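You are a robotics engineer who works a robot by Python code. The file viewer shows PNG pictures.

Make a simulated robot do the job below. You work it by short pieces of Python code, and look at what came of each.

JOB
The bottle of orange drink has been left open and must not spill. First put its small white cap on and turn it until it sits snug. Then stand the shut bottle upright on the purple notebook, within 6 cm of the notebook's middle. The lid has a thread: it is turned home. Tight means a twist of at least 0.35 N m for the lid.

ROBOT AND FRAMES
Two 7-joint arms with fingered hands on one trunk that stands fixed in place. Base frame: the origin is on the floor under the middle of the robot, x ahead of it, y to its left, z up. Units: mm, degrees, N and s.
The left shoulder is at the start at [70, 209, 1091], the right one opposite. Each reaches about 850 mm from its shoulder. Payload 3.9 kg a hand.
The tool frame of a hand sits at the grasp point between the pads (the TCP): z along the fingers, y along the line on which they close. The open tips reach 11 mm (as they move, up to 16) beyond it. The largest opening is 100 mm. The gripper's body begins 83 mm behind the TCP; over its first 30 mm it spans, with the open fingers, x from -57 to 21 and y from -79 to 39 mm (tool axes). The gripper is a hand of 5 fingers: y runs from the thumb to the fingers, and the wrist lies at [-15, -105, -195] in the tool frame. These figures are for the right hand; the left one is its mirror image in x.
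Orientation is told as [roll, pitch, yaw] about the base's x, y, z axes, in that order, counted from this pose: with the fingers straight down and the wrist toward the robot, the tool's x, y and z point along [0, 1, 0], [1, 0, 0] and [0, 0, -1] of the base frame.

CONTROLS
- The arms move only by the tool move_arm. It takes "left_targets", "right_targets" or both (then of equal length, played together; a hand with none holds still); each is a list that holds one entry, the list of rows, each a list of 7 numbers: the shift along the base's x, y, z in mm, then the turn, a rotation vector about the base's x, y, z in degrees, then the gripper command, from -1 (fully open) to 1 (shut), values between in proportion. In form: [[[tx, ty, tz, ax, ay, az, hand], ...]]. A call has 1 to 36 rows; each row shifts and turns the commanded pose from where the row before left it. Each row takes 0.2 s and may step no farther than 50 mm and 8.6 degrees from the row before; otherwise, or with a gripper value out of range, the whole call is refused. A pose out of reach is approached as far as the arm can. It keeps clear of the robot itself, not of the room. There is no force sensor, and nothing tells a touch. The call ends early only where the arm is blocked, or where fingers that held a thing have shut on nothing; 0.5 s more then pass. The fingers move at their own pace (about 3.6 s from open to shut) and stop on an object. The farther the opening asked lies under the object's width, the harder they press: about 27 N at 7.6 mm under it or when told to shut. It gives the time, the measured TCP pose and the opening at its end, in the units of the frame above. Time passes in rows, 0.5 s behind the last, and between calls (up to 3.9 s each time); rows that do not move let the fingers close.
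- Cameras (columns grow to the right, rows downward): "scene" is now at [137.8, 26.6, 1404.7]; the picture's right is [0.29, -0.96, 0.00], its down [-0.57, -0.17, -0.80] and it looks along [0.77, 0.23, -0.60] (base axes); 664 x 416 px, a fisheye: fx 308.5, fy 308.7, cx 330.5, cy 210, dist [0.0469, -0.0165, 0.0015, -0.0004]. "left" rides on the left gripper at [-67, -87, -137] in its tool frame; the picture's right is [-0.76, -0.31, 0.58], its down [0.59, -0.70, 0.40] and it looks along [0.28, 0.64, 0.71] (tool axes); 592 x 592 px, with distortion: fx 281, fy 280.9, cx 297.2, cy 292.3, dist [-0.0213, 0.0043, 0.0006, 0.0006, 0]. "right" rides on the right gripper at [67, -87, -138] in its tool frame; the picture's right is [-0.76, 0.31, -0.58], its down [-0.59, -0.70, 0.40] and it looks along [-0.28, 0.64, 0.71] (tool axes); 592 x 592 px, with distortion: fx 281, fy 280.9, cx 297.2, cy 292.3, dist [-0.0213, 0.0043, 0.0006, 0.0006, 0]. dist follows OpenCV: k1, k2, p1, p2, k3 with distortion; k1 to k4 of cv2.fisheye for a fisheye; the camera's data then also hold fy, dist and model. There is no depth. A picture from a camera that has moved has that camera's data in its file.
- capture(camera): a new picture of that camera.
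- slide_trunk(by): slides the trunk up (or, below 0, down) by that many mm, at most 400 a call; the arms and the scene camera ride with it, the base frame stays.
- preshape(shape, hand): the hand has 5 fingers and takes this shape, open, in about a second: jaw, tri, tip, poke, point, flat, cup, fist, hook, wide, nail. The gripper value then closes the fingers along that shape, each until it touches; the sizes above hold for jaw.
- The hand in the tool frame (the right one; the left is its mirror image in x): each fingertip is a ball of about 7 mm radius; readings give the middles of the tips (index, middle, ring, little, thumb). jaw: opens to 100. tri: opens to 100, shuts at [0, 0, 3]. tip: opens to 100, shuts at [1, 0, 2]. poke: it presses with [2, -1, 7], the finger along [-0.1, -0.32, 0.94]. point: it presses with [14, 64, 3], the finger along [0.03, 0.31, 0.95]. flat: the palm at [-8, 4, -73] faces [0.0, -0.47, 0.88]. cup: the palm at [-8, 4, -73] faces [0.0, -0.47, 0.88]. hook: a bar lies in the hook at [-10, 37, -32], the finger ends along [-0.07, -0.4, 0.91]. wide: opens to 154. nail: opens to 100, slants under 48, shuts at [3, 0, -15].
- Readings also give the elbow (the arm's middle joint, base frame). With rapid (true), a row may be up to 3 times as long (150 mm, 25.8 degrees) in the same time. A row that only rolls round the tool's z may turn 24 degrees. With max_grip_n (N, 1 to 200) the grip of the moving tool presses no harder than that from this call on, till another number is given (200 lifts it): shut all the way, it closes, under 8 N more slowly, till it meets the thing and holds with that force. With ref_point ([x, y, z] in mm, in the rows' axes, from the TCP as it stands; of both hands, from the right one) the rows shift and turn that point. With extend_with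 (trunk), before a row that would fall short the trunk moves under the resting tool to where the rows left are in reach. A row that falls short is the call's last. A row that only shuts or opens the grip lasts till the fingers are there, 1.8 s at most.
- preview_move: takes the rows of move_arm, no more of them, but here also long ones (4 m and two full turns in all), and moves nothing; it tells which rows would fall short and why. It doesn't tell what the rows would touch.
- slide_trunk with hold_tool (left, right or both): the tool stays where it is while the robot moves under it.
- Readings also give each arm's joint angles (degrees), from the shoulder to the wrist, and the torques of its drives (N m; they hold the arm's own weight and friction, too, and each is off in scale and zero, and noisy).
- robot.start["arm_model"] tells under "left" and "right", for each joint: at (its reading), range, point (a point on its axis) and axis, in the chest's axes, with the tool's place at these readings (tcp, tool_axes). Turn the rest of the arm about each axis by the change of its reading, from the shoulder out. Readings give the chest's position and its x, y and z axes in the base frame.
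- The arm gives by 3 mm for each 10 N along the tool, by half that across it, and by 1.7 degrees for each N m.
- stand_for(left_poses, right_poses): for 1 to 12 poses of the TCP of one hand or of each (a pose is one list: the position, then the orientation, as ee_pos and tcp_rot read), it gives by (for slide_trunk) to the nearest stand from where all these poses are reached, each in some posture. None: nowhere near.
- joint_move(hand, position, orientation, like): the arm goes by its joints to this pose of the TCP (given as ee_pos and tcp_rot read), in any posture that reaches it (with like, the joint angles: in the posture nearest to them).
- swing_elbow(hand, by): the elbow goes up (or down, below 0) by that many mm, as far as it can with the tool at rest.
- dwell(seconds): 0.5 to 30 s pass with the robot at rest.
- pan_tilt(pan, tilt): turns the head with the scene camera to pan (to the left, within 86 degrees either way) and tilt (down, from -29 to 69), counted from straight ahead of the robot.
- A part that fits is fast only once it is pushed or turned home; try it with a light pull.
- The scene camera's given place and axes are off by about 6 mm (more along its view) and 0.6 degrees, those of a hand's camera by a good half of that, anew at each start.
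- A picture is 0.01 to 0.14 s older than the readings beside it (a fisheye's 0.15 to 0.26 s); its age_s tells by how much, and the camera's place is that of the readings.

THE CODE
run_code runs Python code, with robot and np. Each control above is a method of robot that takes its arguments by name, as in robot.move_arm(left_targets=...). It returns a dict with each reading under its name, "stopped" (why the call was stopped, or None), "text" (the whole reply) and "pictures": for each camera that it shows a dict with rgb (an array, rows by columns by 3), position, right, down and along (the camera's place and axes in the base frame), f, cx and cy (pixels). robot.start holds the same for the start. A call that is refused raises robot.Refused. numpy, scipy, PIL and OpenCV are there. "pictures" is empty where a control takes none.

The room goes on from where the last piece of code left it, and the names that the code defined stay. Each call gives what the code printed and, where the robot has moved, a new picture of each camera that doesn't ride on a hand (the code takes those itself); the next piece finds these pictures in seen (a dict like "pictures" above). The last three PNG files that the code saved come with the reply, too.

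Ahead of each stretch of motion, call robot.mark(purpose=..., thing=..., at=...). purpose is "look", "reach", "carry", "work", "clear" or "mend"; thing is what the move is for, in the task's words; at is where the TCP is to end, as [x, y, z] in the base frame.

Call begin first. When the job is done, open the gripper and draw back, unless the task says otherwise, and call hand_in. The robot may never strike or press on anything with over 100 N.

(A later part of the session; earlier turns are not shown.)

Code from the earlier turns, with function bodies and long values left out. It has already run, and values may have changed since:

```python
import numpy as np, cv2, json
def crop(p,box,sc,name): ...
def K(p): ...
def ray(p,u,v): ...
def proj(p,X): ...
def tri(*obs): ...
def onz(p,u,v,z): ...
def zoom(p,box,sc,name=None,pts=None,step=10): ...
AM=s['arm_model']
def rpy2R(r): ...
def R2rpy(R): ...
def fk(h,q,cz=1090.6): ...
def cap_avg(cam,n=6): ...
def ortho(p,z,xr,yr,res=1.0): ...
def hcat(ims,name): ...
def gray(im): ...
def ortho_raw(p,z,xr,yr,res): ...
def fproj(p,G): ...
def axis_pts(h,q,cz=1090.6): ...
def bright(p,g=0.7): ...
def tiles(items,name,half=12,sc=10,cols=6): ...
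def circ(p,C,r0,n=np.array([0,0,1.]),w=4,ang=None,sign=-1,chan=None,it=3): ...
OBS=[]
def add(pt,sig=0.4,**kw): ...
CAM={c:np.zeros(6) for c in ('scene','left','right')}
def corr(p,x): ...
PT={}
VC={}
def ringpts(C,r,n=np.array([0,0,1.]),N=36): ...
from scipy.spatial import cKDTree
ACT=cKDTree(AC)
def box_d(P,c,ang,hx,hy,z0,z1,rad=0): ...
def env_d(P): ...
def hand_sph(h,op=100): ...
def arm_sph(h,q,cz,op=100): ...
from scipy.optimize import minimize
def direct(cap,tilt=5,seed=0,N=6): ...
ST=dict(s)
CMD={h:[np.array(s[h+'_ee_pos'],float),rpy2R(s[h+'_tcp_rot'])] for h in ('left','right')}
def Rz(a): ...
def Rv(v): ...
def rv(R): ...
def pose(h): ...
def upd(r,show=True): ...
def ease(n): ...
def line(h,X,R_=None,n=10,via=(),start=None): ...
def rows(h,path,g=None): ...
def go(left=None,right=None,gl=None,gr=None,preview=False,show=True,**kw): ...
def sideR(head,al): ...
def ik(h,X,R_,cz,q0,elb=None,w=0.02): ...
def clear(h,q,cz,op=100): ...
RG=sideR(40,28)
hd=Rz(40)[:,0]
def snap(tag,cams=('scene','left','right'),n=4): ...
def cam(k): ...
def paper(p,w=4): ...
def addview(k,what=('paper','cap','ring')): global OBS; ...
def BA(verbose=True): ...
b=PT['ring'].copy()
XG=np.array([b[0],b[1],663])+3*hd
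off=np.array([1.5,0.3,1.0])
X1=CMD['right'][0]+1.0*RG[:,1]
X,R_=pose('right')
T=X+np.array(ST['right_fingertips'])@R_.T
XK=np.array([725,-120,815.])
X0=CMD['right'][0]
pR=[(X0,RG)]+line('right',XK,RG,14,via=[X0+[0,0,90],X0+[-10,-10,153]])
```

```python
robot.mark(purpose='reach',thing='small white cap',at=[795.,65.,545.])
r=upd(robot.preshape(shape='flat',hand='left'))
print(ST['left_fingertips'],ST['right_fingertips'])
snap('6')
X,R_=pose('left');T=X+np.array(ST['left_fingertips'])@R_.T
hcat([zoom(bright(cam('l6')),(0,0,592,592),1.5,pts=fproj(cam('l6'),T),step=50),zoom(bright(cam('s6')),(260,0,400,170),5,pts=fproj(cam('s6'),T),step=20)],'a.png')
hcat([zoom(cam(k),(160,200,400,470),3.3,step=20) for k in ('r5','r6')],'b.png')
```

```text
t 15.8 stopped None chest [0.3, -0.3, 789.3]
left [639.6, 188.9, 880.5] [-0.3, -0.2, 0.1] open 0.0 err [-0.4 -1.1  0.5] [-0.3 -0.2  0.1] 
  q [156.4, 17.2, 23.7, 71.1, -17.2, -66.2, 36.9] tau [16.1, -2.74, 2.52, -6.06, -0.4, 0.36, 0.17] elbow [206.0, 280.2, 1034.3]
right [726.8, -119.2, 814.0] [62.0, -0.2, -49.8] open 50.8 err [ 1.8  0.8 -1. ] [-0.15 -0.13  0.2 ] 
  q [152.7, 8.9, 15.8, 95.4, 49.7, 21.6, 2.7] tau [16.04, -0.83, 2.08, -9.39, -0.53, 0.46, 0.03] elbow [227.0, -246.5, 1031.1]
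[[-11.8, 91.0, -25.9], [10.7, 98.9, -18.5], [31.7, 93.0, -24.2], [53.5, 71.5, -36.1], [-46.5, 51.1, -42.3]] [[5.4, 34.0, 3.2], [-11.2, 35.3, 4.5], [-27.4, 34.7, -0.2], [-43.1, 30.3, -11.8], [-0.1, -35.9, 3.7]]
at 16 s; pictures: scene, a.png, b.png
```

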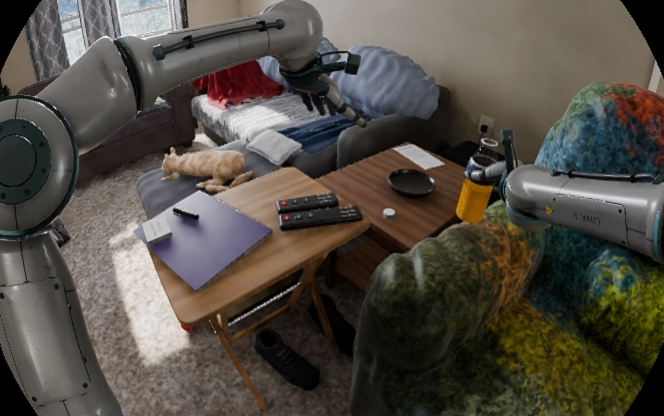

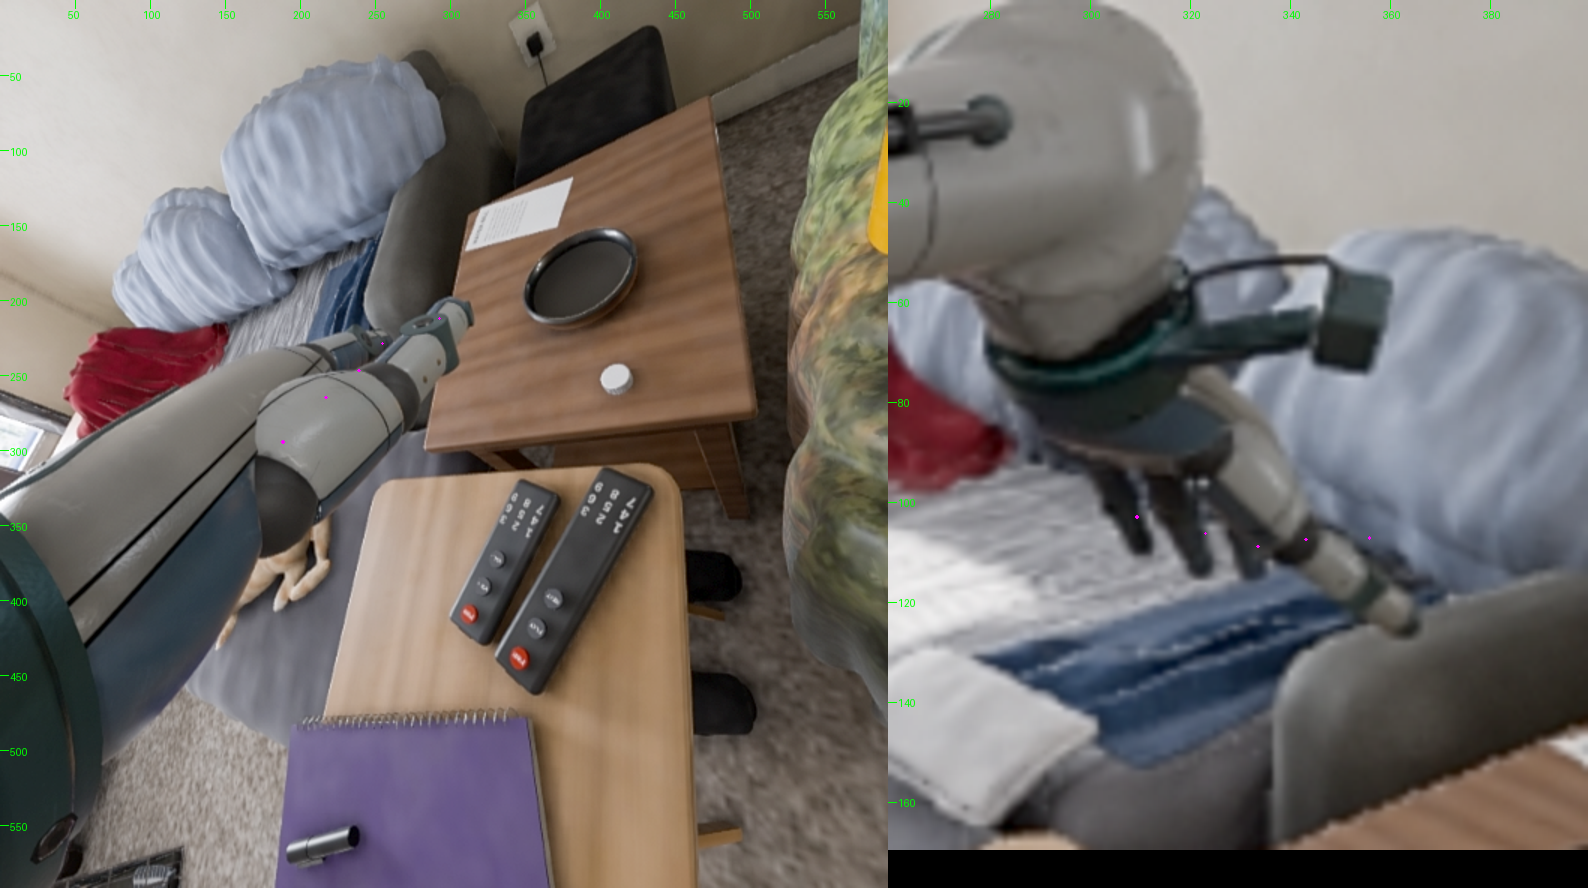

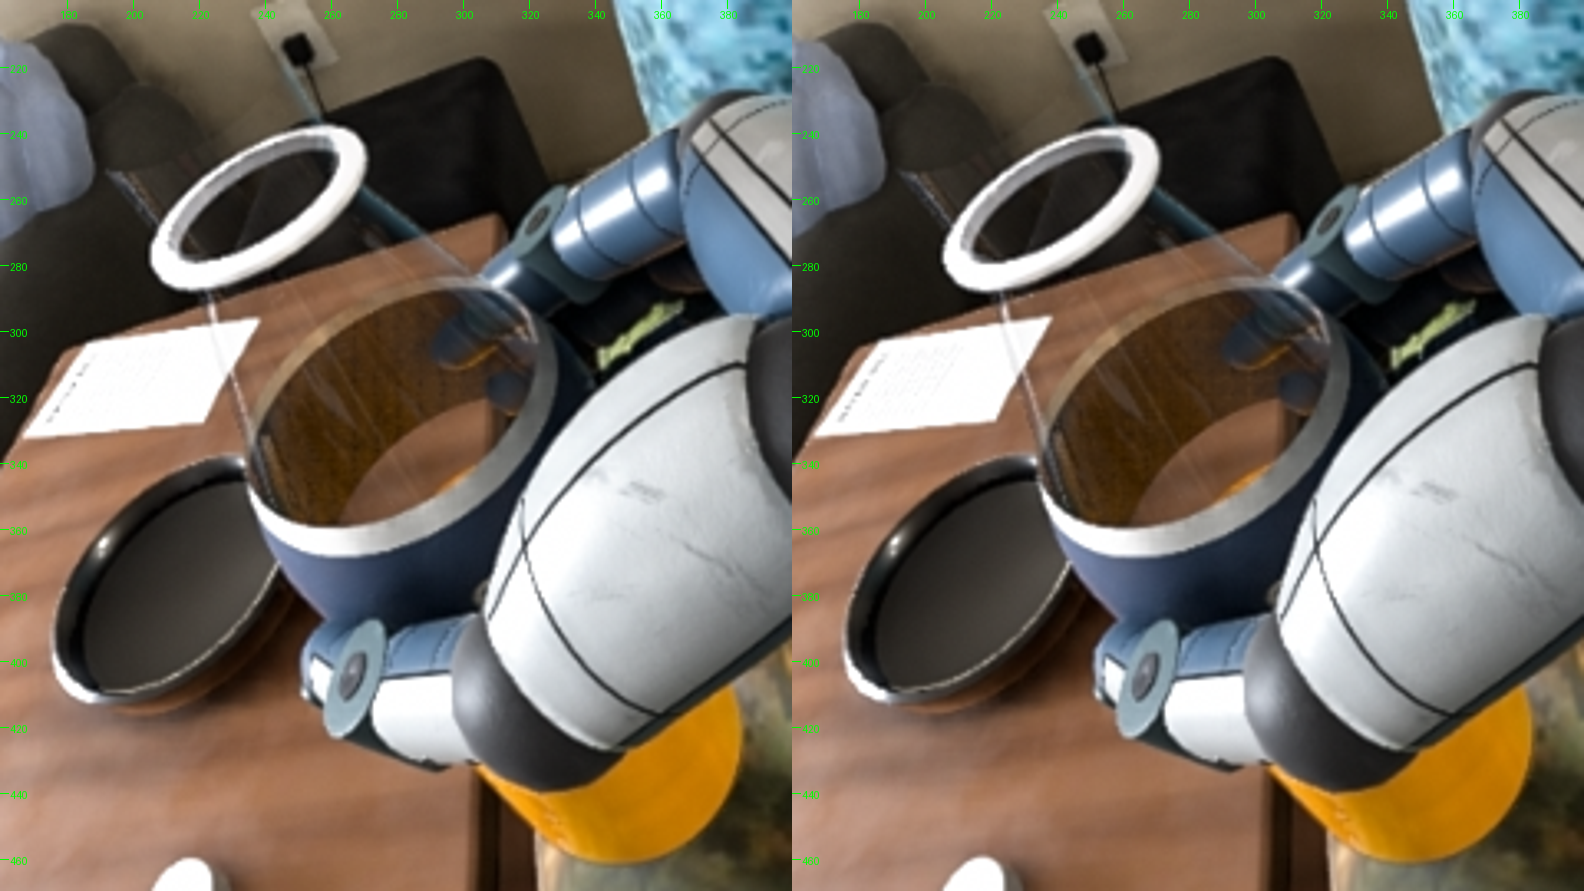

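```python
addview('r5',('paper','cap'));addview('s5',('paper','cap'));BA(False)
print({k:PT[k].round(1) for k in ('cap','p1','tc','r25','nbA')})
hcat([ortho(cam(k),659,(600,800),(40,240),0.35) for k in ('s5','l5','r0')],'a.png')
# denser armchair map from more views
def sweep(ka,kb,xr=(440,800),yr=(-160,110)):
    zs=np.arange(520,720,3);S=[]
    for z in zs:
        a,b_=[cv2.GaussianBlur(np.log(ortho_raw(cam(k),z,xr,yr,2).astype('f4')+10),(0,0),0.9) for k in (ka,kb)]
        a-=cv2.GaussianBlur(a,(0,0),5);b_-=cv2.GaussianBlur(b_,(0,0),5)
        g=lambda m:cv2.GaussianBlur(m.sum(-1),(0,0),4)
        S.append(g(a*b_)/np.sqrt(g(a*a)*g(b_*b_)+1e-6))
    S=np.array(S);return zs[S.argmax(0)],S.max(0)
for ka,kb in (('s0','r0'),('l5','r0')):
    Z2,C2=sweep(ka,kb)
    print('     '+' '.join('%4d'%y for y in range(90,-90,-10)))
    for x in range(740,480,-20):
        print(x,' ',' '.join(('%4d'%Z2[(800-x)//2,(110-y)//2] if C2[(800-x)//2,(110-y)//2]>.65 else '   .') for y in range(90,-90,-10)))
```

```text
r5 cap [870.9  69.2 567.8] 17.09 0.1
s5 cap [868.7  68.4 567.8] 16.82 0.49
{'cap': array([870. ,  69.4, 567.5]), 'p1': array([1196.1,  -26.3,  551.6]), 'tc': array([746.8,  -8.1, 551.1]), 'r25': array([692.9, 153.5, 677.6]), 'nbA': array([589.3, 294.2, 669.5])}
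       90   80   70   60   50   40   30   20   10    0  -10  -20  -30  -40  -50  -60  -70  -80
740      .  685    .    .    .    .    .  520  520  553  556  559  544  556  580  601  610  622
720      .    .  637  646  649  652    .  523  520  571  571  568  577  589  616  622  634  643
700      .    .  637  643  649    .  556  556  586  595  595  598  610  622  637  643  652  655
680      .  580  580  520  520    .  574  583  592  595  610  628  643  652  652  655  661  661
660      .    .    .  583  583  565  577  601  616  619  640  652  661  664  664  661  664  667
640      .    .  583  589  589  595  598  616  628  670  670  679  676  673  673  670  670  673
620      .    .    .  604  646  646  646  652  646    .  652  718  700  682  676  676  673  670
600      .    .  610  610  619  649  655  655  658  661  664  661  664  676  679  676  676  673
580      .    .  613  613    .  649  655  658  661  667  667  670  673  679  679  679  676  673
560      .    .    .    .    .  661  661  661  664  664  667  667  676  679  679  679  676  673
540      .    .  574  577    .    .  679  667  667  664  664  664  670  676  676  676  673  670
520      .    .    .    .    .    .    .  667    .    .  661  661  667  673  673  673  673  670
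500      .    .    .    .    .  577  577  580    .    .    .    .  655  664  664  667  667    .
       90   80   70   60   50   40   30   20   10    0  -10  -20  -30  -40  -50  -60  -70  -80
740      .    .    .    .    .    .    .    .    .    .    .    .  574  577  577  523  568  571
720      .    .    .    .    .    .    .    .    .    .    .    .    .    .    .    .    .    .
700    652    .    .  676  682  688    .    .    .    .  607  607  604    .    .    .    .    .
680      .    .    .    .    .    .  577  580  583  586  610  610  718  718  718  718    .    .
660    637    .    .    .    .  580  580  580    .    .    .    .    .    .    .    .    .    .
640      .  649  649  583  580  580  583    .    .    .  616    .    .    .    .    .    .    .
620      .    .  583  583  583  580  655    .    .    .    .    .    .    .    .    .    .    .
600      .    .    .    .  649  652  655  661  664    .    .    .    .    .    .    .    .    .
580      .  613  616    .    .    .    .    .    .    .    .    .    .    .    .    .    .    .
560      .    .    .    .  595  592  592    .    .    .    .    .    .    .    .    .    .    .
540      .    .    .    .    .    .    .    .    .    .    .    .    .    .    .    .    .    .
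520      .    .    .    .    .    .    .    .    .    .    .    .    .    .    .    .    .    .
500      .    .    .    .    .    .    .    .    .    .    .    .    .    .    .    .    .    .
at 16 s; pictures: a.png
```

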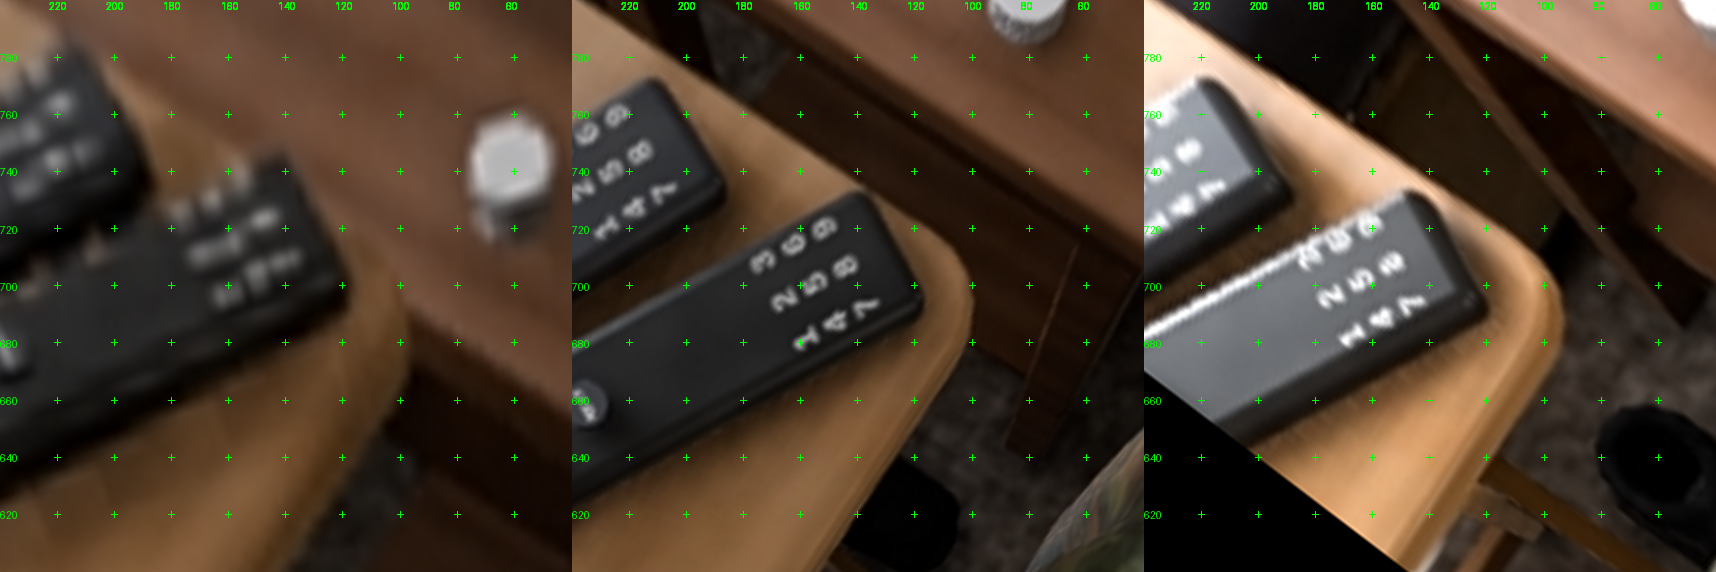

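```python
Z2,C2=sweep('s0','r0',(440,900),(-300,110));xs=np.arange(900,440,-2);ys=np.arange(110,-300,-2)
AC=np.array([[xs[i],ys[j],Z2[i,j]] for i in range(0,len(xs),3) for j in range(0,len(ys),3) if C2[i,j]>.65 and 545<Z2[i,j]<681 and (xs[i]-680)*.55+(ys[j]-30)*.83<0 and ys[j]<75],float);ACT=cKDTree(AC)
ZT=551.6
def env_d(P):
    return {'chair':ACT.query(np.atleast_2d(P))[0],'light':box_d(P,np.array([600,356]),-34,238,165,640,661,32),
     'rem':box_d(P,np.array([666,214]),-62,97,22,660,679),'rem1':box_d(P,np.array([708,261]),-58,72,24,660,679),
     'nb':box_d(P,np.array([532,461]),-18,107,141,660,670),'box':box_d(P,np.array([505,570]),-35,32,42,670,692),
     'brown':box_d(P,np.array([1095,24]),-33,272,217,ZT-25,ZT)}
TIPS={'left':np.array(ST['left_fingertips']),'right':np.array(ST['right_fingertips'])}
def hand_sph(h,op=None):
    m=np.array([1 if h=='right' else -1,1,1])
    W=np.array([-15,-105,-195.]);e=np.array([0,.6,.8])
    S=[(W,46),(W+e*45,38),(W+e*70,38),([67,-90,-142],20),([40,-82,-150],12)]
    for x in (8,-15,-40): S+=[([x,-45,-115],18),([x,-20,-92],16),([x,12,-75],14)]
    T=TIPS[h]*m
    for t,k in zip(T,([10,15,-75],[-10,18,-72],[-28,15,-75],[-45,8,-80],[8,-42,-95])):
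        k=np.array(k,float);th=k[1]<0
        S+=[(t,7),(t*.7+k*.3,10 if th else 8),(t*.4+k*.6,14 if th else 9)]
    return np.array([np.array(a,float)*m for a,_ in S]),np.array([r for _,r in S],float)
CZ=789.5;QL=np.array(ST['left_joint angles'])
def opt_pose(cons_fn,q0,cz=CZ,emin=22,extra=None):
    def parts(x):
        X,R_,P=fk('left',x[:7],cz);A,r=arm_sph('left',x[:7],cz);E=env_d(A);E.pop('brown')
        return X,R_,np.concatenate([v-r for v in E.values()])
    cons=[{'type':'eq','fun':lambda x:cons_fn(*fk('left',x[:7],cz)[:2])[0]},{'type':'ineq','fun':lambda x:(lambda X,R_,d:np.concatenate([d-x[7],cons_fn(X,R_)[1]]))(*parts(x))}]
    bd=[tuple(r) for r in AM['left']['range']];bd[3]=(emin,140);bd[2]=(0,30)
    o=minimize(lambda x:-x[7]+(extra(*fk('left',x[:7],cz)[:2]) if extra else 0),np.append(q0,0),constraints=cons,bounds=bd+[(-100,100)],method='SLSQP',options={'maxiter':200})
    q=o.x[:7];X,R_,P=fk('left',q,cz)
    print(o.success,'X',X.round(1),R2rpy(R_).round(1),'W',P[5].round(),'reach',np.linalg.norm(P[5]-P[1]).round(1),q.round(),clear('left',q,cz))
    return q,X,R_
def rake(tp):
    def f(X,R_):
        T=X+TIPS['left']@R_.T
        return np.append((T[1]+T[2])/2-tp,T[1][2]-T[2][2]),[]
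    return f
q=np.array([95,-12,20,30,0,-30,20.])
for tp in ([899,83,567],[905,86,566],[866,56,565],[835,28,565]):
    q,X,R_=opt_pose(rake(np.array(tp,float)),q);print((X+TIPS['left']@R_.T).round().tolist())
```

```text
True X [818.7  35.  530.2] [-11.8 -12.4  15.3] W [666.  50. 691.] reach 624.9 [ 92. -11.  20.  22. -50. -32.  72.] {'chair': (8, 3), 'light': (8, 1), 'rem': (27, 0), 'brown': (8, 20)}
[[900.0, 51.0, 577.0], [905.0, 73.0, 567.0], [893.0, 93.0, 567.0], [865.0, 110.0, 569.0], [866.0, 10.0, 591.0]]
True X [825.3  41.4 523.8] [-10.8 -15.6  13.4] W [665.  56. 677.] reach 624.9 [ 91. -11.  17.  22. -54. -28.  73.] {'chair': (2, 0), 'light': (2, 1), 'rem': (21, 0), 'brown': (7, 20)}
[[905.0, 54.0, 575.0], [910.0, 76.0, 566.0], [900.0, 96.0, 566.0], [872.0, 114.0, 568.0], [869.0, 13.0, 586.0]]
True X [7.832e+02 2.000e-01 5.529e+02] [-15.6   1.6  18.8] W [667.  31. 740.] reach 624.9 [ 96. -11.  30.  22. -35. -48.  69.] {'chair': (31, 1), 'light': (31, 11), 'rem': (51, 2), 'brown': (6, 17)}
[[872.0, 26.0, 578.0], [872.0, 47.0, 565.0], [860.0, 65.0, 565.0], [832.0, 81.0, 571.0], [844.0, -14.0, 605.0]]
True X [746.3 -18.1 575.5] [-19.1  14.1  11.8] W [673.  46. 775.] reach 624.9 [ 99.  -9.  29.  22. -11. -60.  56.] {'chair': (33, 26), 'light': (33, 11), 'rem': (51, 11), 'brown': (6, 20)}
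[[840.0, -1.0, 581.0], [840.0, 18.0, 565.0], [830.0, 38.0, 565.0], [805.0, 58.0, 574.0], [814.0, -35.0, 617.0]]
at 16 s; pictures: none, as the robot has not moved
```

```python
FLAT=np.array(ST['left_fingertips'])
def press(tp):
    def f(X,R_):
        T=X+TIPS['left']@R_.T
        return T[1]-tp,[T[0][2]-T[1][2]-3,T[2][2]-T[1][2]-3]
    return f
q=np.array([95,-12,20,30,0,-30,20.])
for tp in ([872,70.5,573],[840,42,573],[805,10,573]):
    q,X,R_=opt_pose(press(np.array(tp,float)),q,emin=25);print((X+TIPS['left']@R_.T).round().tolist())
TIPS['left']=np.array([[-8.5,37,3],[8.5,37,3],[28,58,0],[43,54,-21],[0,-37,3.]])
def pinch(cp,pit,rol):
    def f(X,R_):
        return X+3*R_[:,2]-cp,100*np.array([np.sin(np.radians(pit))-R_[2,1],np.sin(np.radians(pit))+R_[2,1],np.sin(np.radians(rol))+R_[2,0],-R_[2,0]])
    return f
print()
for cp,pit,rol in (([790,-2,562],4,12),([795,2,562],4,15),([800,8,562],4,18),([808,15,562],3,24),([785,-3,562],4,8)):
    c_=np.array(cp[:2])-PT['tc'][:2];print(cp,pit,rol,'edges',(c_@[.832,-.555]).round(),(c_@[.555,.832]).round())
    q,X,R_=opt_pose(pinch(np.array(cp,float),pit,rol),np.array([95,-12,20,30,-20,-50,60.]),emin=22)
TIPS['left']=FLAT
hcat([ortho(cam(k),ZT,(730,920),(-70,120),0.33) for k in ('s5','l5','r5')],'a.png')
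```

```text
True X [780.4  53.1 533.6] [ -3.5 -12.8   3.5] W [633.  71. 699.] reach 587.0 [110.  -9.  11.  53. -62. -18.  77.] {'chair': (-9, 3), 'light': (-9, 2), 'rem': (9, 2), 'rem1': (78, 11), 'brown': (14, 17)}
[[864.0, 48.0, 580.0], [872.0, 71.0, 573.0], [864.0, 91.0, 576.0], [839.0, 112.0, 582.0], [823.0, 12.0, 589.0]]
True X [745.3  35.3 538. ] [ -4.3 -10.3  -3.2] W [609.  72. 710.] reach 561.9 [116.  -8.  13.  64. -62. -12.  71.] {'chair': (-5, 3), 'light': (-4, 11), 'rem': (19, 11), 'brown': (14, 17)}
[[829.0, 21.0, 581.0], [840.0, 42.0, 573.0], [835.0, 64.0, 576.0], [813.0, 88.0, 582.0], [785.0, -10.0, 592.0]]
True X [709.1 -15.9 592.4] [-12.5  20.2   6.7] W [669.  36. 804.] reach 623.1 [104. -10.  30.  25.  -6. -72.  54.] {'chair': (37, 28), 'light': (41, 12), 'rem': (57, 11), 'brown': (14, 17)}
[[804.0, -11.0, 587.0], [805.0, 10.0, 573.0], [797.0, 31.0, 576.0], [777.0, 53.0, 590.0], [779.0, -44.0, 623.0]]

[790, -2, 562] 4 12 edges 33.0 29.0
True X [789.8  -1.4 564.9] [-12.   -4.   -3.7] W [676.  61. 745.] reach 624.9 [ 97.  -8.  27.  22. -16. -40.  29.] {'chair': (11, 26), 'light': (25, 2), 'rem': (36, 1), 'brown': (1, 26)}
[795, 2, 562] 4 15 edges 35.0 35.0
True X [794.8   2.8 564.9] [-15.   -4.    0.1] W [677.  68. 742.] reach 624.9 [ 96.  -7.  30.  22. -21. -39.  33.] {'chair': (16, 26), 'light': (19, 2), 'rem': (30, 1), 'brown': (0, 26)}
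[800, 8, 562] 4 18 edges 35.0 43.0
True X [799.7   8.8 564.9] [-15.3  -4.    6.4] W [675.  61. 741.] reach 624.9 [ 97. -10.  19.  22. -15. -38.  42.] {'chair': (20, 26), 'light': (20, 2), 'rem': (32, 1), 'brown': (0, 26)}
[808, 15, 562] 3 24 edges 38.0 53.0
True X [807.4  15.9 564.8] [-19.9  -3.   24. ] W [670.  43. 737.] reach 624.9 [ 97. -16.   0.  22.  -8. -39.  68.] {'chair': (23, 26), 'light': (23, 11), 'rem': (41, 2), 'brown': (0, 20)}
[785, -3, 562] 4 8 edges 29.0 26.0
True X [784.9  -2.6 565. ] [-8.  -4.  -9.4] W [675.  58. 748.] reach 624.9 [ 97.  -8.  29.  22. -18. -41.  22.] {'chair': (9, 26), 'light': (29, 2), 'rem': (40, 1), 'brown': (3, 26)}
at 16 s; pictures: a.png
```

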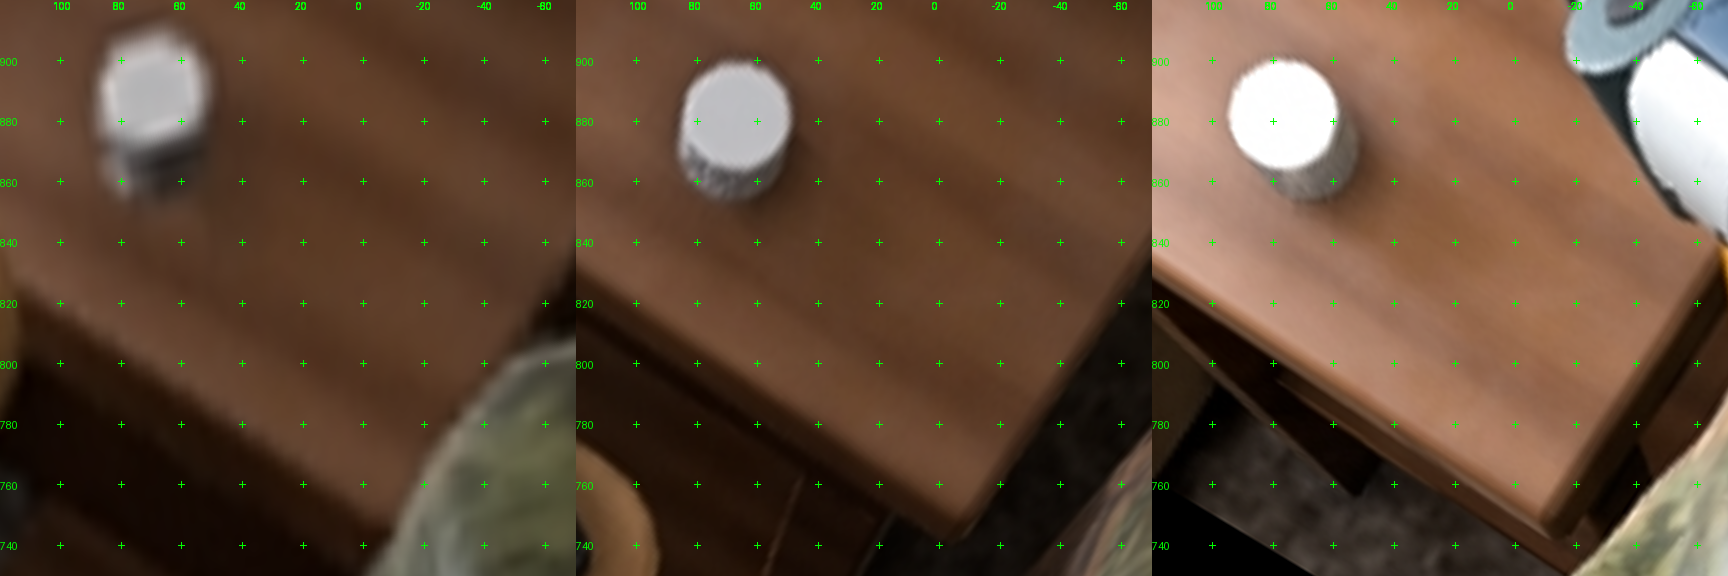

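```python
SH=np.array([70,208.7,CZ]);WL=np.array([15,-105.2,-195.])
def grid_press(tp,rmax=622):
    out=[]
    for ro in range(-14,3,2):
      for pi in range(-6,22,2):
        for ya in range(-6,28,2):
            R_=rpy2R([ro,pi,ya]);X=tp-R_@FLAT[1];T=X+FLAT@R_.T;W=X+R_@WL
            if np.linalg.norm(W-SH)>rmax or min(T[0][2],T[2][2])-T[1][2]<2.5: continue
            a,r=hand_sph('left');A=X+a@R_.T;d=(SH+[0,0,110]-W);d/=np.linalg.norm(d);A=np.vstack([A,W+np.arange(40,200,30)[:,None]*d]);r=np.append(r,np.linspace(31,42,6))
            E=env_d(A);E.pop('brown');out.append((min((v-r).min() for v in E.values()).round(1),ro,pi,ya,np.linalg.norm(W-SH).round(),W.round()))
    out.sort(key=lambda a:-a[0]);return out
for tp in ([872,70.5,573],[836,39,573],[800,7,573]):
    o=grid_press(np.array(tp,float));print(tp);[print('  ',a) for a in o[:3]]
```

```text
[872, 70.5, 573]
   (np.float64(22.2), -6, -4, 18, np.float64(620.0), array([660.,  25., 733.]))
   (np.float64(19.8), -4, -4, 16, np.float64(620.0), array([660.,  27., 734.]))
   (np.float64(18.9), -8, -2, 18, np.float64(621.0), array([663.,  33., 740.]))
[836, 39, 573]
   (np.float64(36.9), -10, 10, 16, np.float64(620.0), array([662.,  25., 779.]))
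   (np.float64(35.7), -8, 10, 14, np.float64(621.0), array([663.,  26., 780.]))
   (np.float64(35.0), -2, 8, 10, np.float64(619.0), array([659.,  18., 776.]))
[800, 7, 573]
   (np.float64(31.7), -12, 20, 8, np.float64(619.0), array([663.,  29., 804.]))
   (np.float64(31.6), -12, 20, 6, np.float64(619.0), array([663.,  34., 804.]))
   (np.float64(31.4), -12, 20, 10, np.float64(620.0), array([662.,  24., 804.]))
at 16 s; pictures: none, as the robot has not moved
```

```python
BOT=RG.T@(np.array([b[0],b[1],ZT])-XG)  # bottle base in right tool frame
def other_sph():
    A,r=arm_sph('right',np.array(ST['right_joint angles']),ST['chest position'][2]);X,R_=pose('right');B=X+R_@BOT
    return np.vstack([A,B+np.outer([12,30,50,70,90,110,130,160,185],[0,0,1])]),np.append(r,[33]*7+[22,18])
def check_left(path,every=1):
    q=np.array(ST['left_joint angles']);O,ro=other_sph();cz=ST['chest position'][2]
    for i,(X,R_) in enumerate(path):
        q,e=ik('left',X,R_,cz,q);A,r=arm_sph('left',q,cz);D=np.linalg.norm(A[:,None]-O,axis=2)-r[:,None]-ro
        if i%every==0 or i==len(path)-1: print(i,X.round(),q.round(),round(e,1),clear('left',q,cz),'other',int(D.min()),[int(a) for a in np.unravel_index(D.argmin(),D.shape)])
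RP=rpy2R([-7,-3,17]);tp0=np.array([872,70.5,574.5])
XH=tp0+[0,0,20]-RP@FLAT[1]
pL=line('left',XH,RP,15,via=[XH+[-30,20,130]])
check_left(pL);go(pL,preview=True)
```

```text
0 [645. 184. 873.] [155.  16.  24.  70. -17. -66.  37.] 0.0 {} other 203 [3, 3]
1 [654. 173. 858.] [153.  15.  23.  70. -18. -63.  39.] 0.0 {} other 186 [3, 3]
2 [667. 157. 836.] [151.  12.  23.  70. -19. -60.  40.] 0.0 {} other 163 [3, 3]
3 [683. 137. 808.] [147.   9.  22.  69. -20. -56.  43.] 0.0 {} other 138 [3, 3]
4 [698. 118. 780.] [143.   5.  22.  67. -21. -52.  46.] 0.0 {} other 120 [3, 3]
5 [713. 102. 753.] [139.   2.  21.  64. -22. -50.  48.] 0.0 {} other 111 [3, 3]
6 [726.  87. 727.] [135.  -1.  20.  61. -22. -48.  51.] 0.0 {} other 104 [3, 27]
7 [737.  73. 701.] [131.  -4.  18.  58. -22. -46.  54.] 0.0 {'rem': (77, 24)} other 81 [3, 27]
8 [748.  62. 676.] [126.  -6.  17.  54. -23. -45.  56.] 0.0 {'light': (70, 24), 'rem': (62, 25)} other 61 [3, 26]
9 [758.  51. 652.] [122.  -9.  16.  50. -23. -44.  59.] 0.0 {'light': (58, 13), 'rem': (51, 13)} other 48 [3, 26]
10 [766.  43. 629.] [117. -10.  14.  45. -23. -44.  61.] 0.0 {'light': (44, 12), 'rem': (44, 12)} other 45 [3, 48]
11 [773.  36. 606.] [112. -12.  13.  40. -24. -44.  63.] 0.0 {'chair': (65, 2), 'light': (30, 12), 'rem': (41, 11), 'brown': (68, 17)} other 36 [3, 47]
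12 [778.  33. 589.] [109. -13.  12.  36. -24. -44.  65.] 0.0 {'chair': (53, 2), 'light': (26, 12), 'rem': (38, 11), 'brown': (52, 17)} other 30 [3, 46]
13 [781.  30. 578.] [106. -14.  11.  34. -24. -45.  66.] 0.0 {'chair': (46, 2), 'light': (23, 11), 'rem': (38, 11), 'brown': (41, 17)} other 27 [3, 45]
14 [782.  30. 572.] [105. -14.  11.  32. -24. -45.  66.] 0.0 {'chair': (43, 2), 'light': (22, 11), 'rem': (39, 11), 'brown': (35, 17)} other 25 [3, 45]
left_targets max step 38.4 1.5
every row is in reach
left fingertips at the last pose, as now bent (base frame): [[870.0, 46.0, 604.0], [871.0, 70.0, 595.0], [858.0, 88.0, 597.0], [831.0, 104.0, 605.0], [840.0, 3.0, 622.0]]
at 16 s; pictures: scene
```

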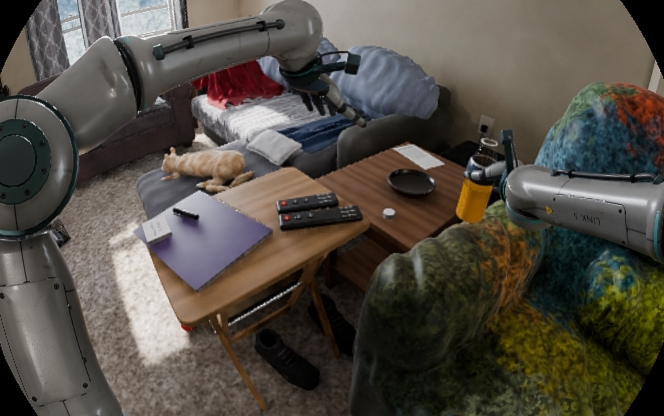

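```python
robot.mark(purpose='reach',thing='small white cap',at=[float(a) for a in XH-[0,0,20]])
pL=line('left',XH,RP,17,via=[XH+[-30,20,130]])
go(pL)
snap('7');print(ST['left_fingertips'])
def tipsW(h='left'):
    X,R_=pose(h);return X+np.array(ST[h+'_fingertips'])@R_.T
T=tipsW();print(T.round(1))
hcat([zoom(bright(cam(k),.8),(0,0,592,592),1.6,pts=fproj(cam(k),T),step=50) for k in ('l7','r7')],'a.png')
```

```text
t 19.7 stopped None chest [0.7, -0.0, 790.1]
left [782.9, 28.4, 573.4] [-6.6, -2.8, 16.9] open 0.0 err [ 0.7 -1.2  1.1] [ 0.32  0.31 -0.08] 
  q [104.5, -14.3, 10.2, 31.7, -22.8, -45.1, 65.6] tau [22.95, 0.1, 0.21, -6.58, -0.45, 0.17, 0.06] elbow [347.7, 130.5, 834.2]
right [726.9, -119.2, 813.9] [62.0, -0.2, -49.8] open 50.3 err [ 1.9  0.8 -1.1] [-0.15 -0.13  0.2 ] 
  q [152.6, 9.0, 15.9, 95.4, 49.5, 21.8, 2.8] tau [15.89, -0.3, 2.62, -9.27, -0.55, 0.51, 0.05] elbow [227.0, -246.5, 1031.1]
[[-11.1, 93.5, -28.2], [10.1, 102.0, -22.6], [32.3, 94.7, -25.9], [54.6, 72.3, -37.2], [-40.5, 55.9, -45.0]]
[[873.1  47.7 607.2]
 [875.7  69.8 599.6]
 [862.2  89.1 600. ]
 [833.6 104.9 607.6]
 [844.2  10.4 625.4]]
at 20 s; pictures: scene, a.png
```

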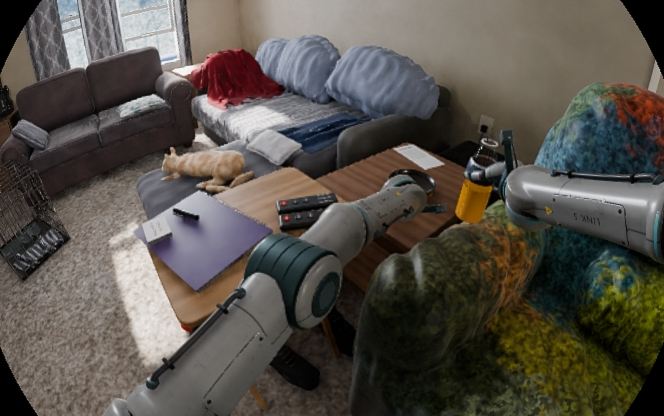

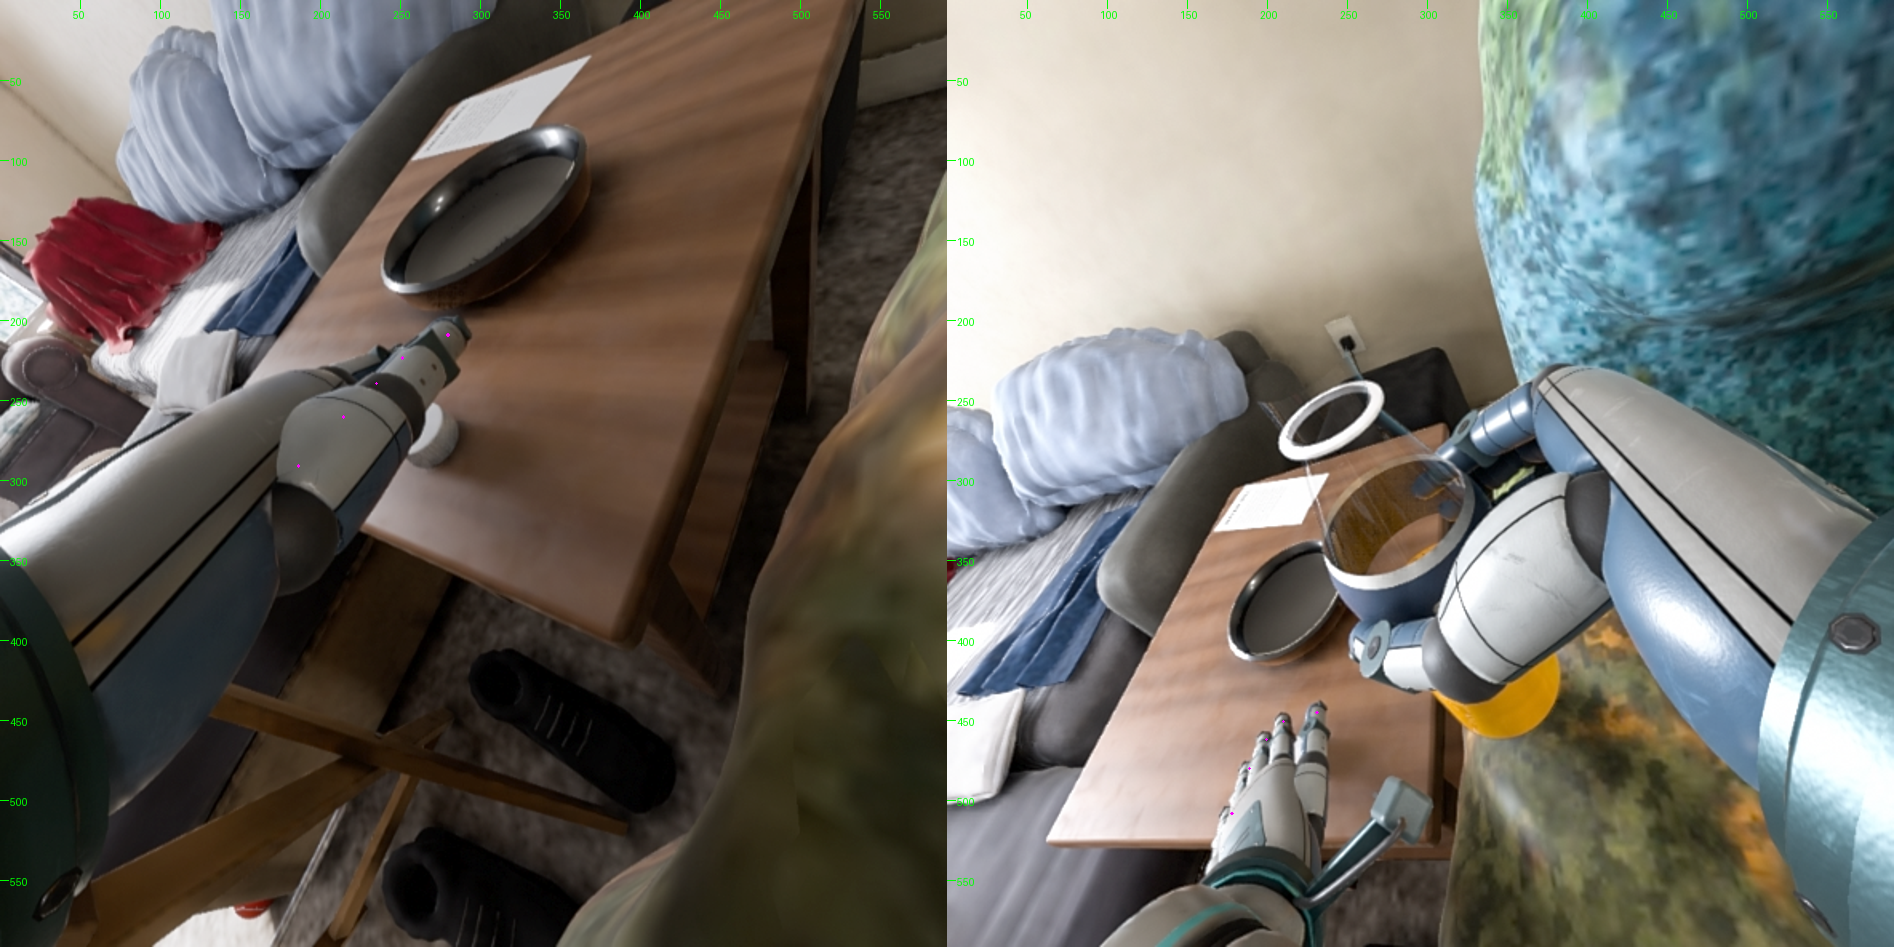

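```python
FLAT=np.array(ST['left_fingertips']);TIPS['left']=FLAT
addview('l7',('paper',));BA(False)
p=VC['l7'];c=PT['cap']
C,r_,e=circ(p,c,17.1,ang=np.arange(-75,25,4),w=3);print(C,r_,e)
add('tc',1.5,l7=(395,400))
OBS.pop()
hcat([zoom(bright(p,.6),(240,235,305,305),12,pts=fproj(p,np.vstack([ringpts(c,17.1),ringpts([c[0],c[1],ZT],17.1)]))),zoom(bright(cam('r7')),(170,420,250,500),10,pts=fproj(cam('r7'),np.vstack([T,ringpts(c,17.1)])))],'a.png')
print(PT['cap'],PT['p1'],CAM)
```

```text
[871.08266942  67.13139594 567.35663449] 14.928207291951729 0.13595854181806644
[869.81906513  69.4445448  567.35663449] [1196.2672279   -26.08302162  551.25435895] {'scene': array([ 0.26311987, -0.10145582,  1.96217175, -0.02541735,  0.1026085 ,
        0.00315268]), 'left': array([ 0.30631043, -1.55289556, -0.14195352, -0.31117368, -0.1076411 ,
        0.42819497]), 'right': array([ 0.21175148, -0.10128077, -3.61488579, -0.08046474, -0.11447402,
       -0.28991677])}
at 20 s; pictures: a.png
```

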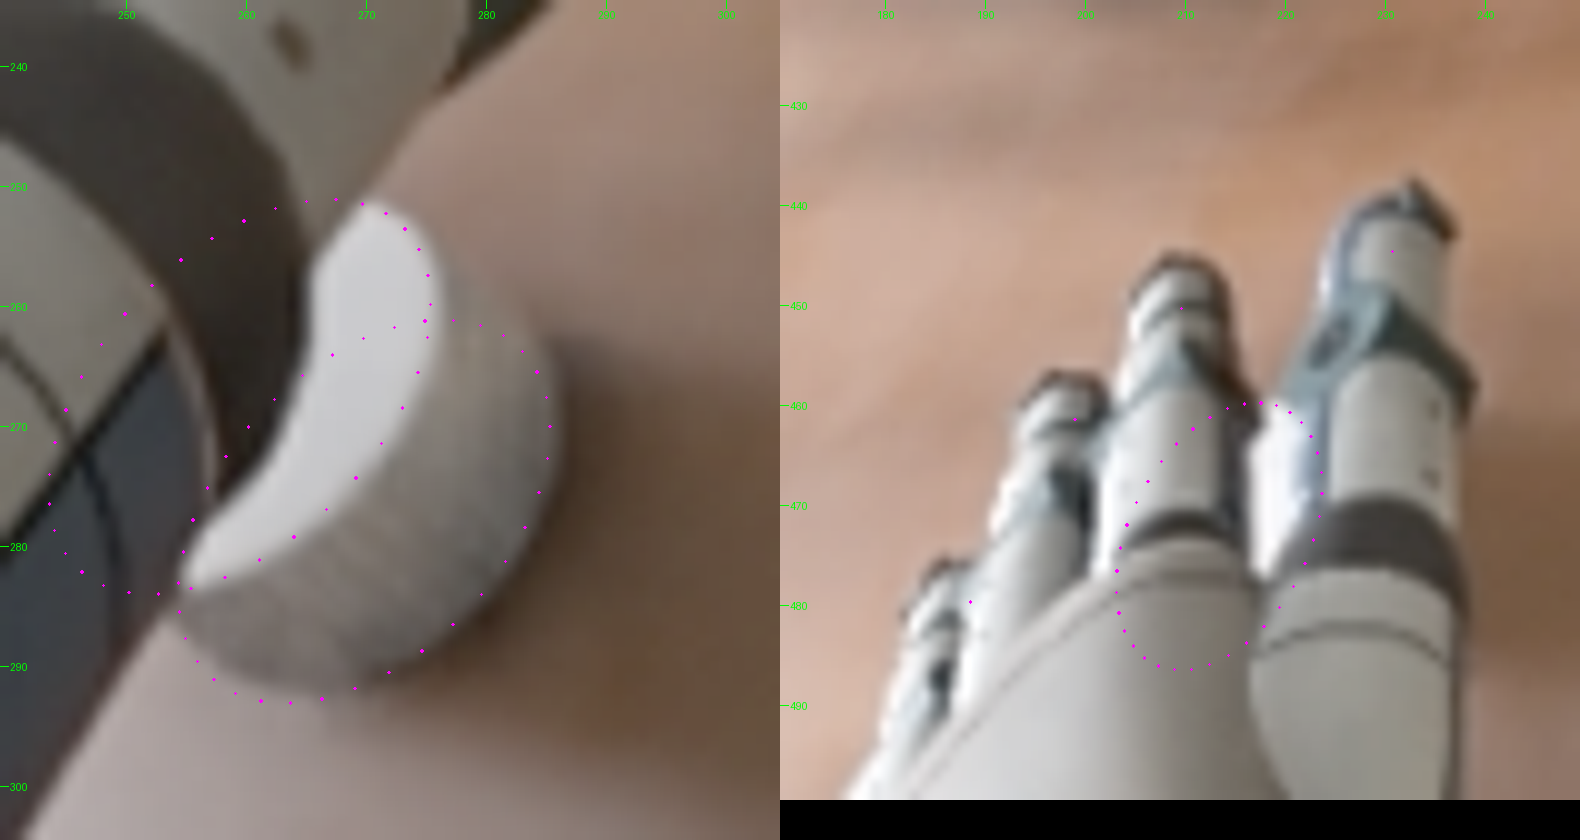

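```python
ZT=551.3
toff=T[1]-(CMD['left'][0]+CMD['left'][1]@FLAT[1]);print(toff)
RP=rpy2R([-5.5,-2.5,17])
def tip_path(tp,R1,n,tip):
    X0,R0_=CMD['left'];t0=X0+R0_@tip;v=rv(R1@R0_.T)
    return [(t0+(tp-t0)*t-Rv(v*t)@R0_@tip,Rv(v*t)@R0_) for t in ease(n)]
pL=tip_path(np.array([871.5,70.3,571.5])-toff*0.7,RP,6,FLAT[1])
check_left(pL,5);go(pL,preview=True)
```

```text
[ 0.93046908 -1.45097645  0.84749417]
0 [782.  30. 570.] [104. -14.  10.  32. -23. -45.  66.] 0.0 {'chair': (42, 2), 'light': (21, 11), 'rem': (40, 11), 'brown': (38, 17)} other 25 [3, 45]
5 [778.  30. 545.] [101. -15.   9.  30. -24. -45.  67.] 0.0 {'chair': (20, 3), 'light': (19, 11), 'rem': (41, 11), 'brown': (12, 17)} other 27 [3, 45]
left_targets max step 6.9 0.4
every row is in reach
left fingertips at the last pose, as now bent (base frame): [[867.0, 47.0, 578.0], [870.0, 70.0, 571.0], [856.0, 89.0, 572.0], [828.0, 105.0, 581.0], [839.0, 10.0, 596.0]]
at 20 s; pictures: scene
```

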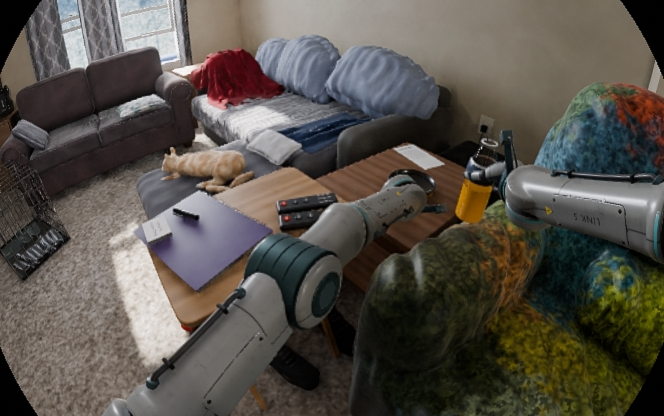

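```python
go(pL)
snap('8');print(ST['left_fingertips']);T=tipsW();print(T.round(1))
hcat([zoom(bright(cam('l8'),.6),(180,170,360,350),4.5,pts=fproj(cam('l8'),np.vstack([T,ringpts(c,17.1),ringpts([c[0],c[1],ZT],17.1)])),step=20),zoom(bright(cam('r8')),(160,420,330,590),4.8,pts=fproj(cam('r8'),np.vstack([T,ringpts(c,17.1)])),step=20)],'a.png')
```

```text
t 21.4 stopped None chest [0.5, -0.1, 790.1]
left [778.5, 29.7, 545.1] [-5.6, -3.0, 17.1] open 0.0 err [ 0.6 -0.4  0.1] [ 0.05 -0.51  0.1 ] 
  q [101.7, -15.4, 7.8, 31.1, -23.9, -43.6, 67.4] tau [22.32, 0.12, -0.24, -5.94, -0.46, 0.11, 0.13] elbow [347.3, 130.6, 817.2]
right [726.7, -119.2, 814.1] [62.0, -0.2, -49.8] open 50.3 err [ 1.7  0.8 -0.9] [-0.15 -0.13  0.2 ] 
  q [152.6, 9.0, 15.9, 95.4, 49.4, 21.8, 2.8] tau [16.15, -0.42, 2.17, -9.53, -0.47, 0.5, 0.06] elbow [227.0, -246.5, 1031.1]
[[-11.1, 93.5, -28.2], [11.5, 102.3, -23.3], [32.3, 94.7, -25.9], [54.6, 72.3, -37.2], [-40.5, 55.9, -45.0]]
[[868.7  48.8 579.1]
 [871.   72.5 572.5]
 [857.6  90.3 572.6]
 [828.9 105.8 580.5]
 [840.   11.  596.7]]
at 21 s; pictures: scene, a.png
```

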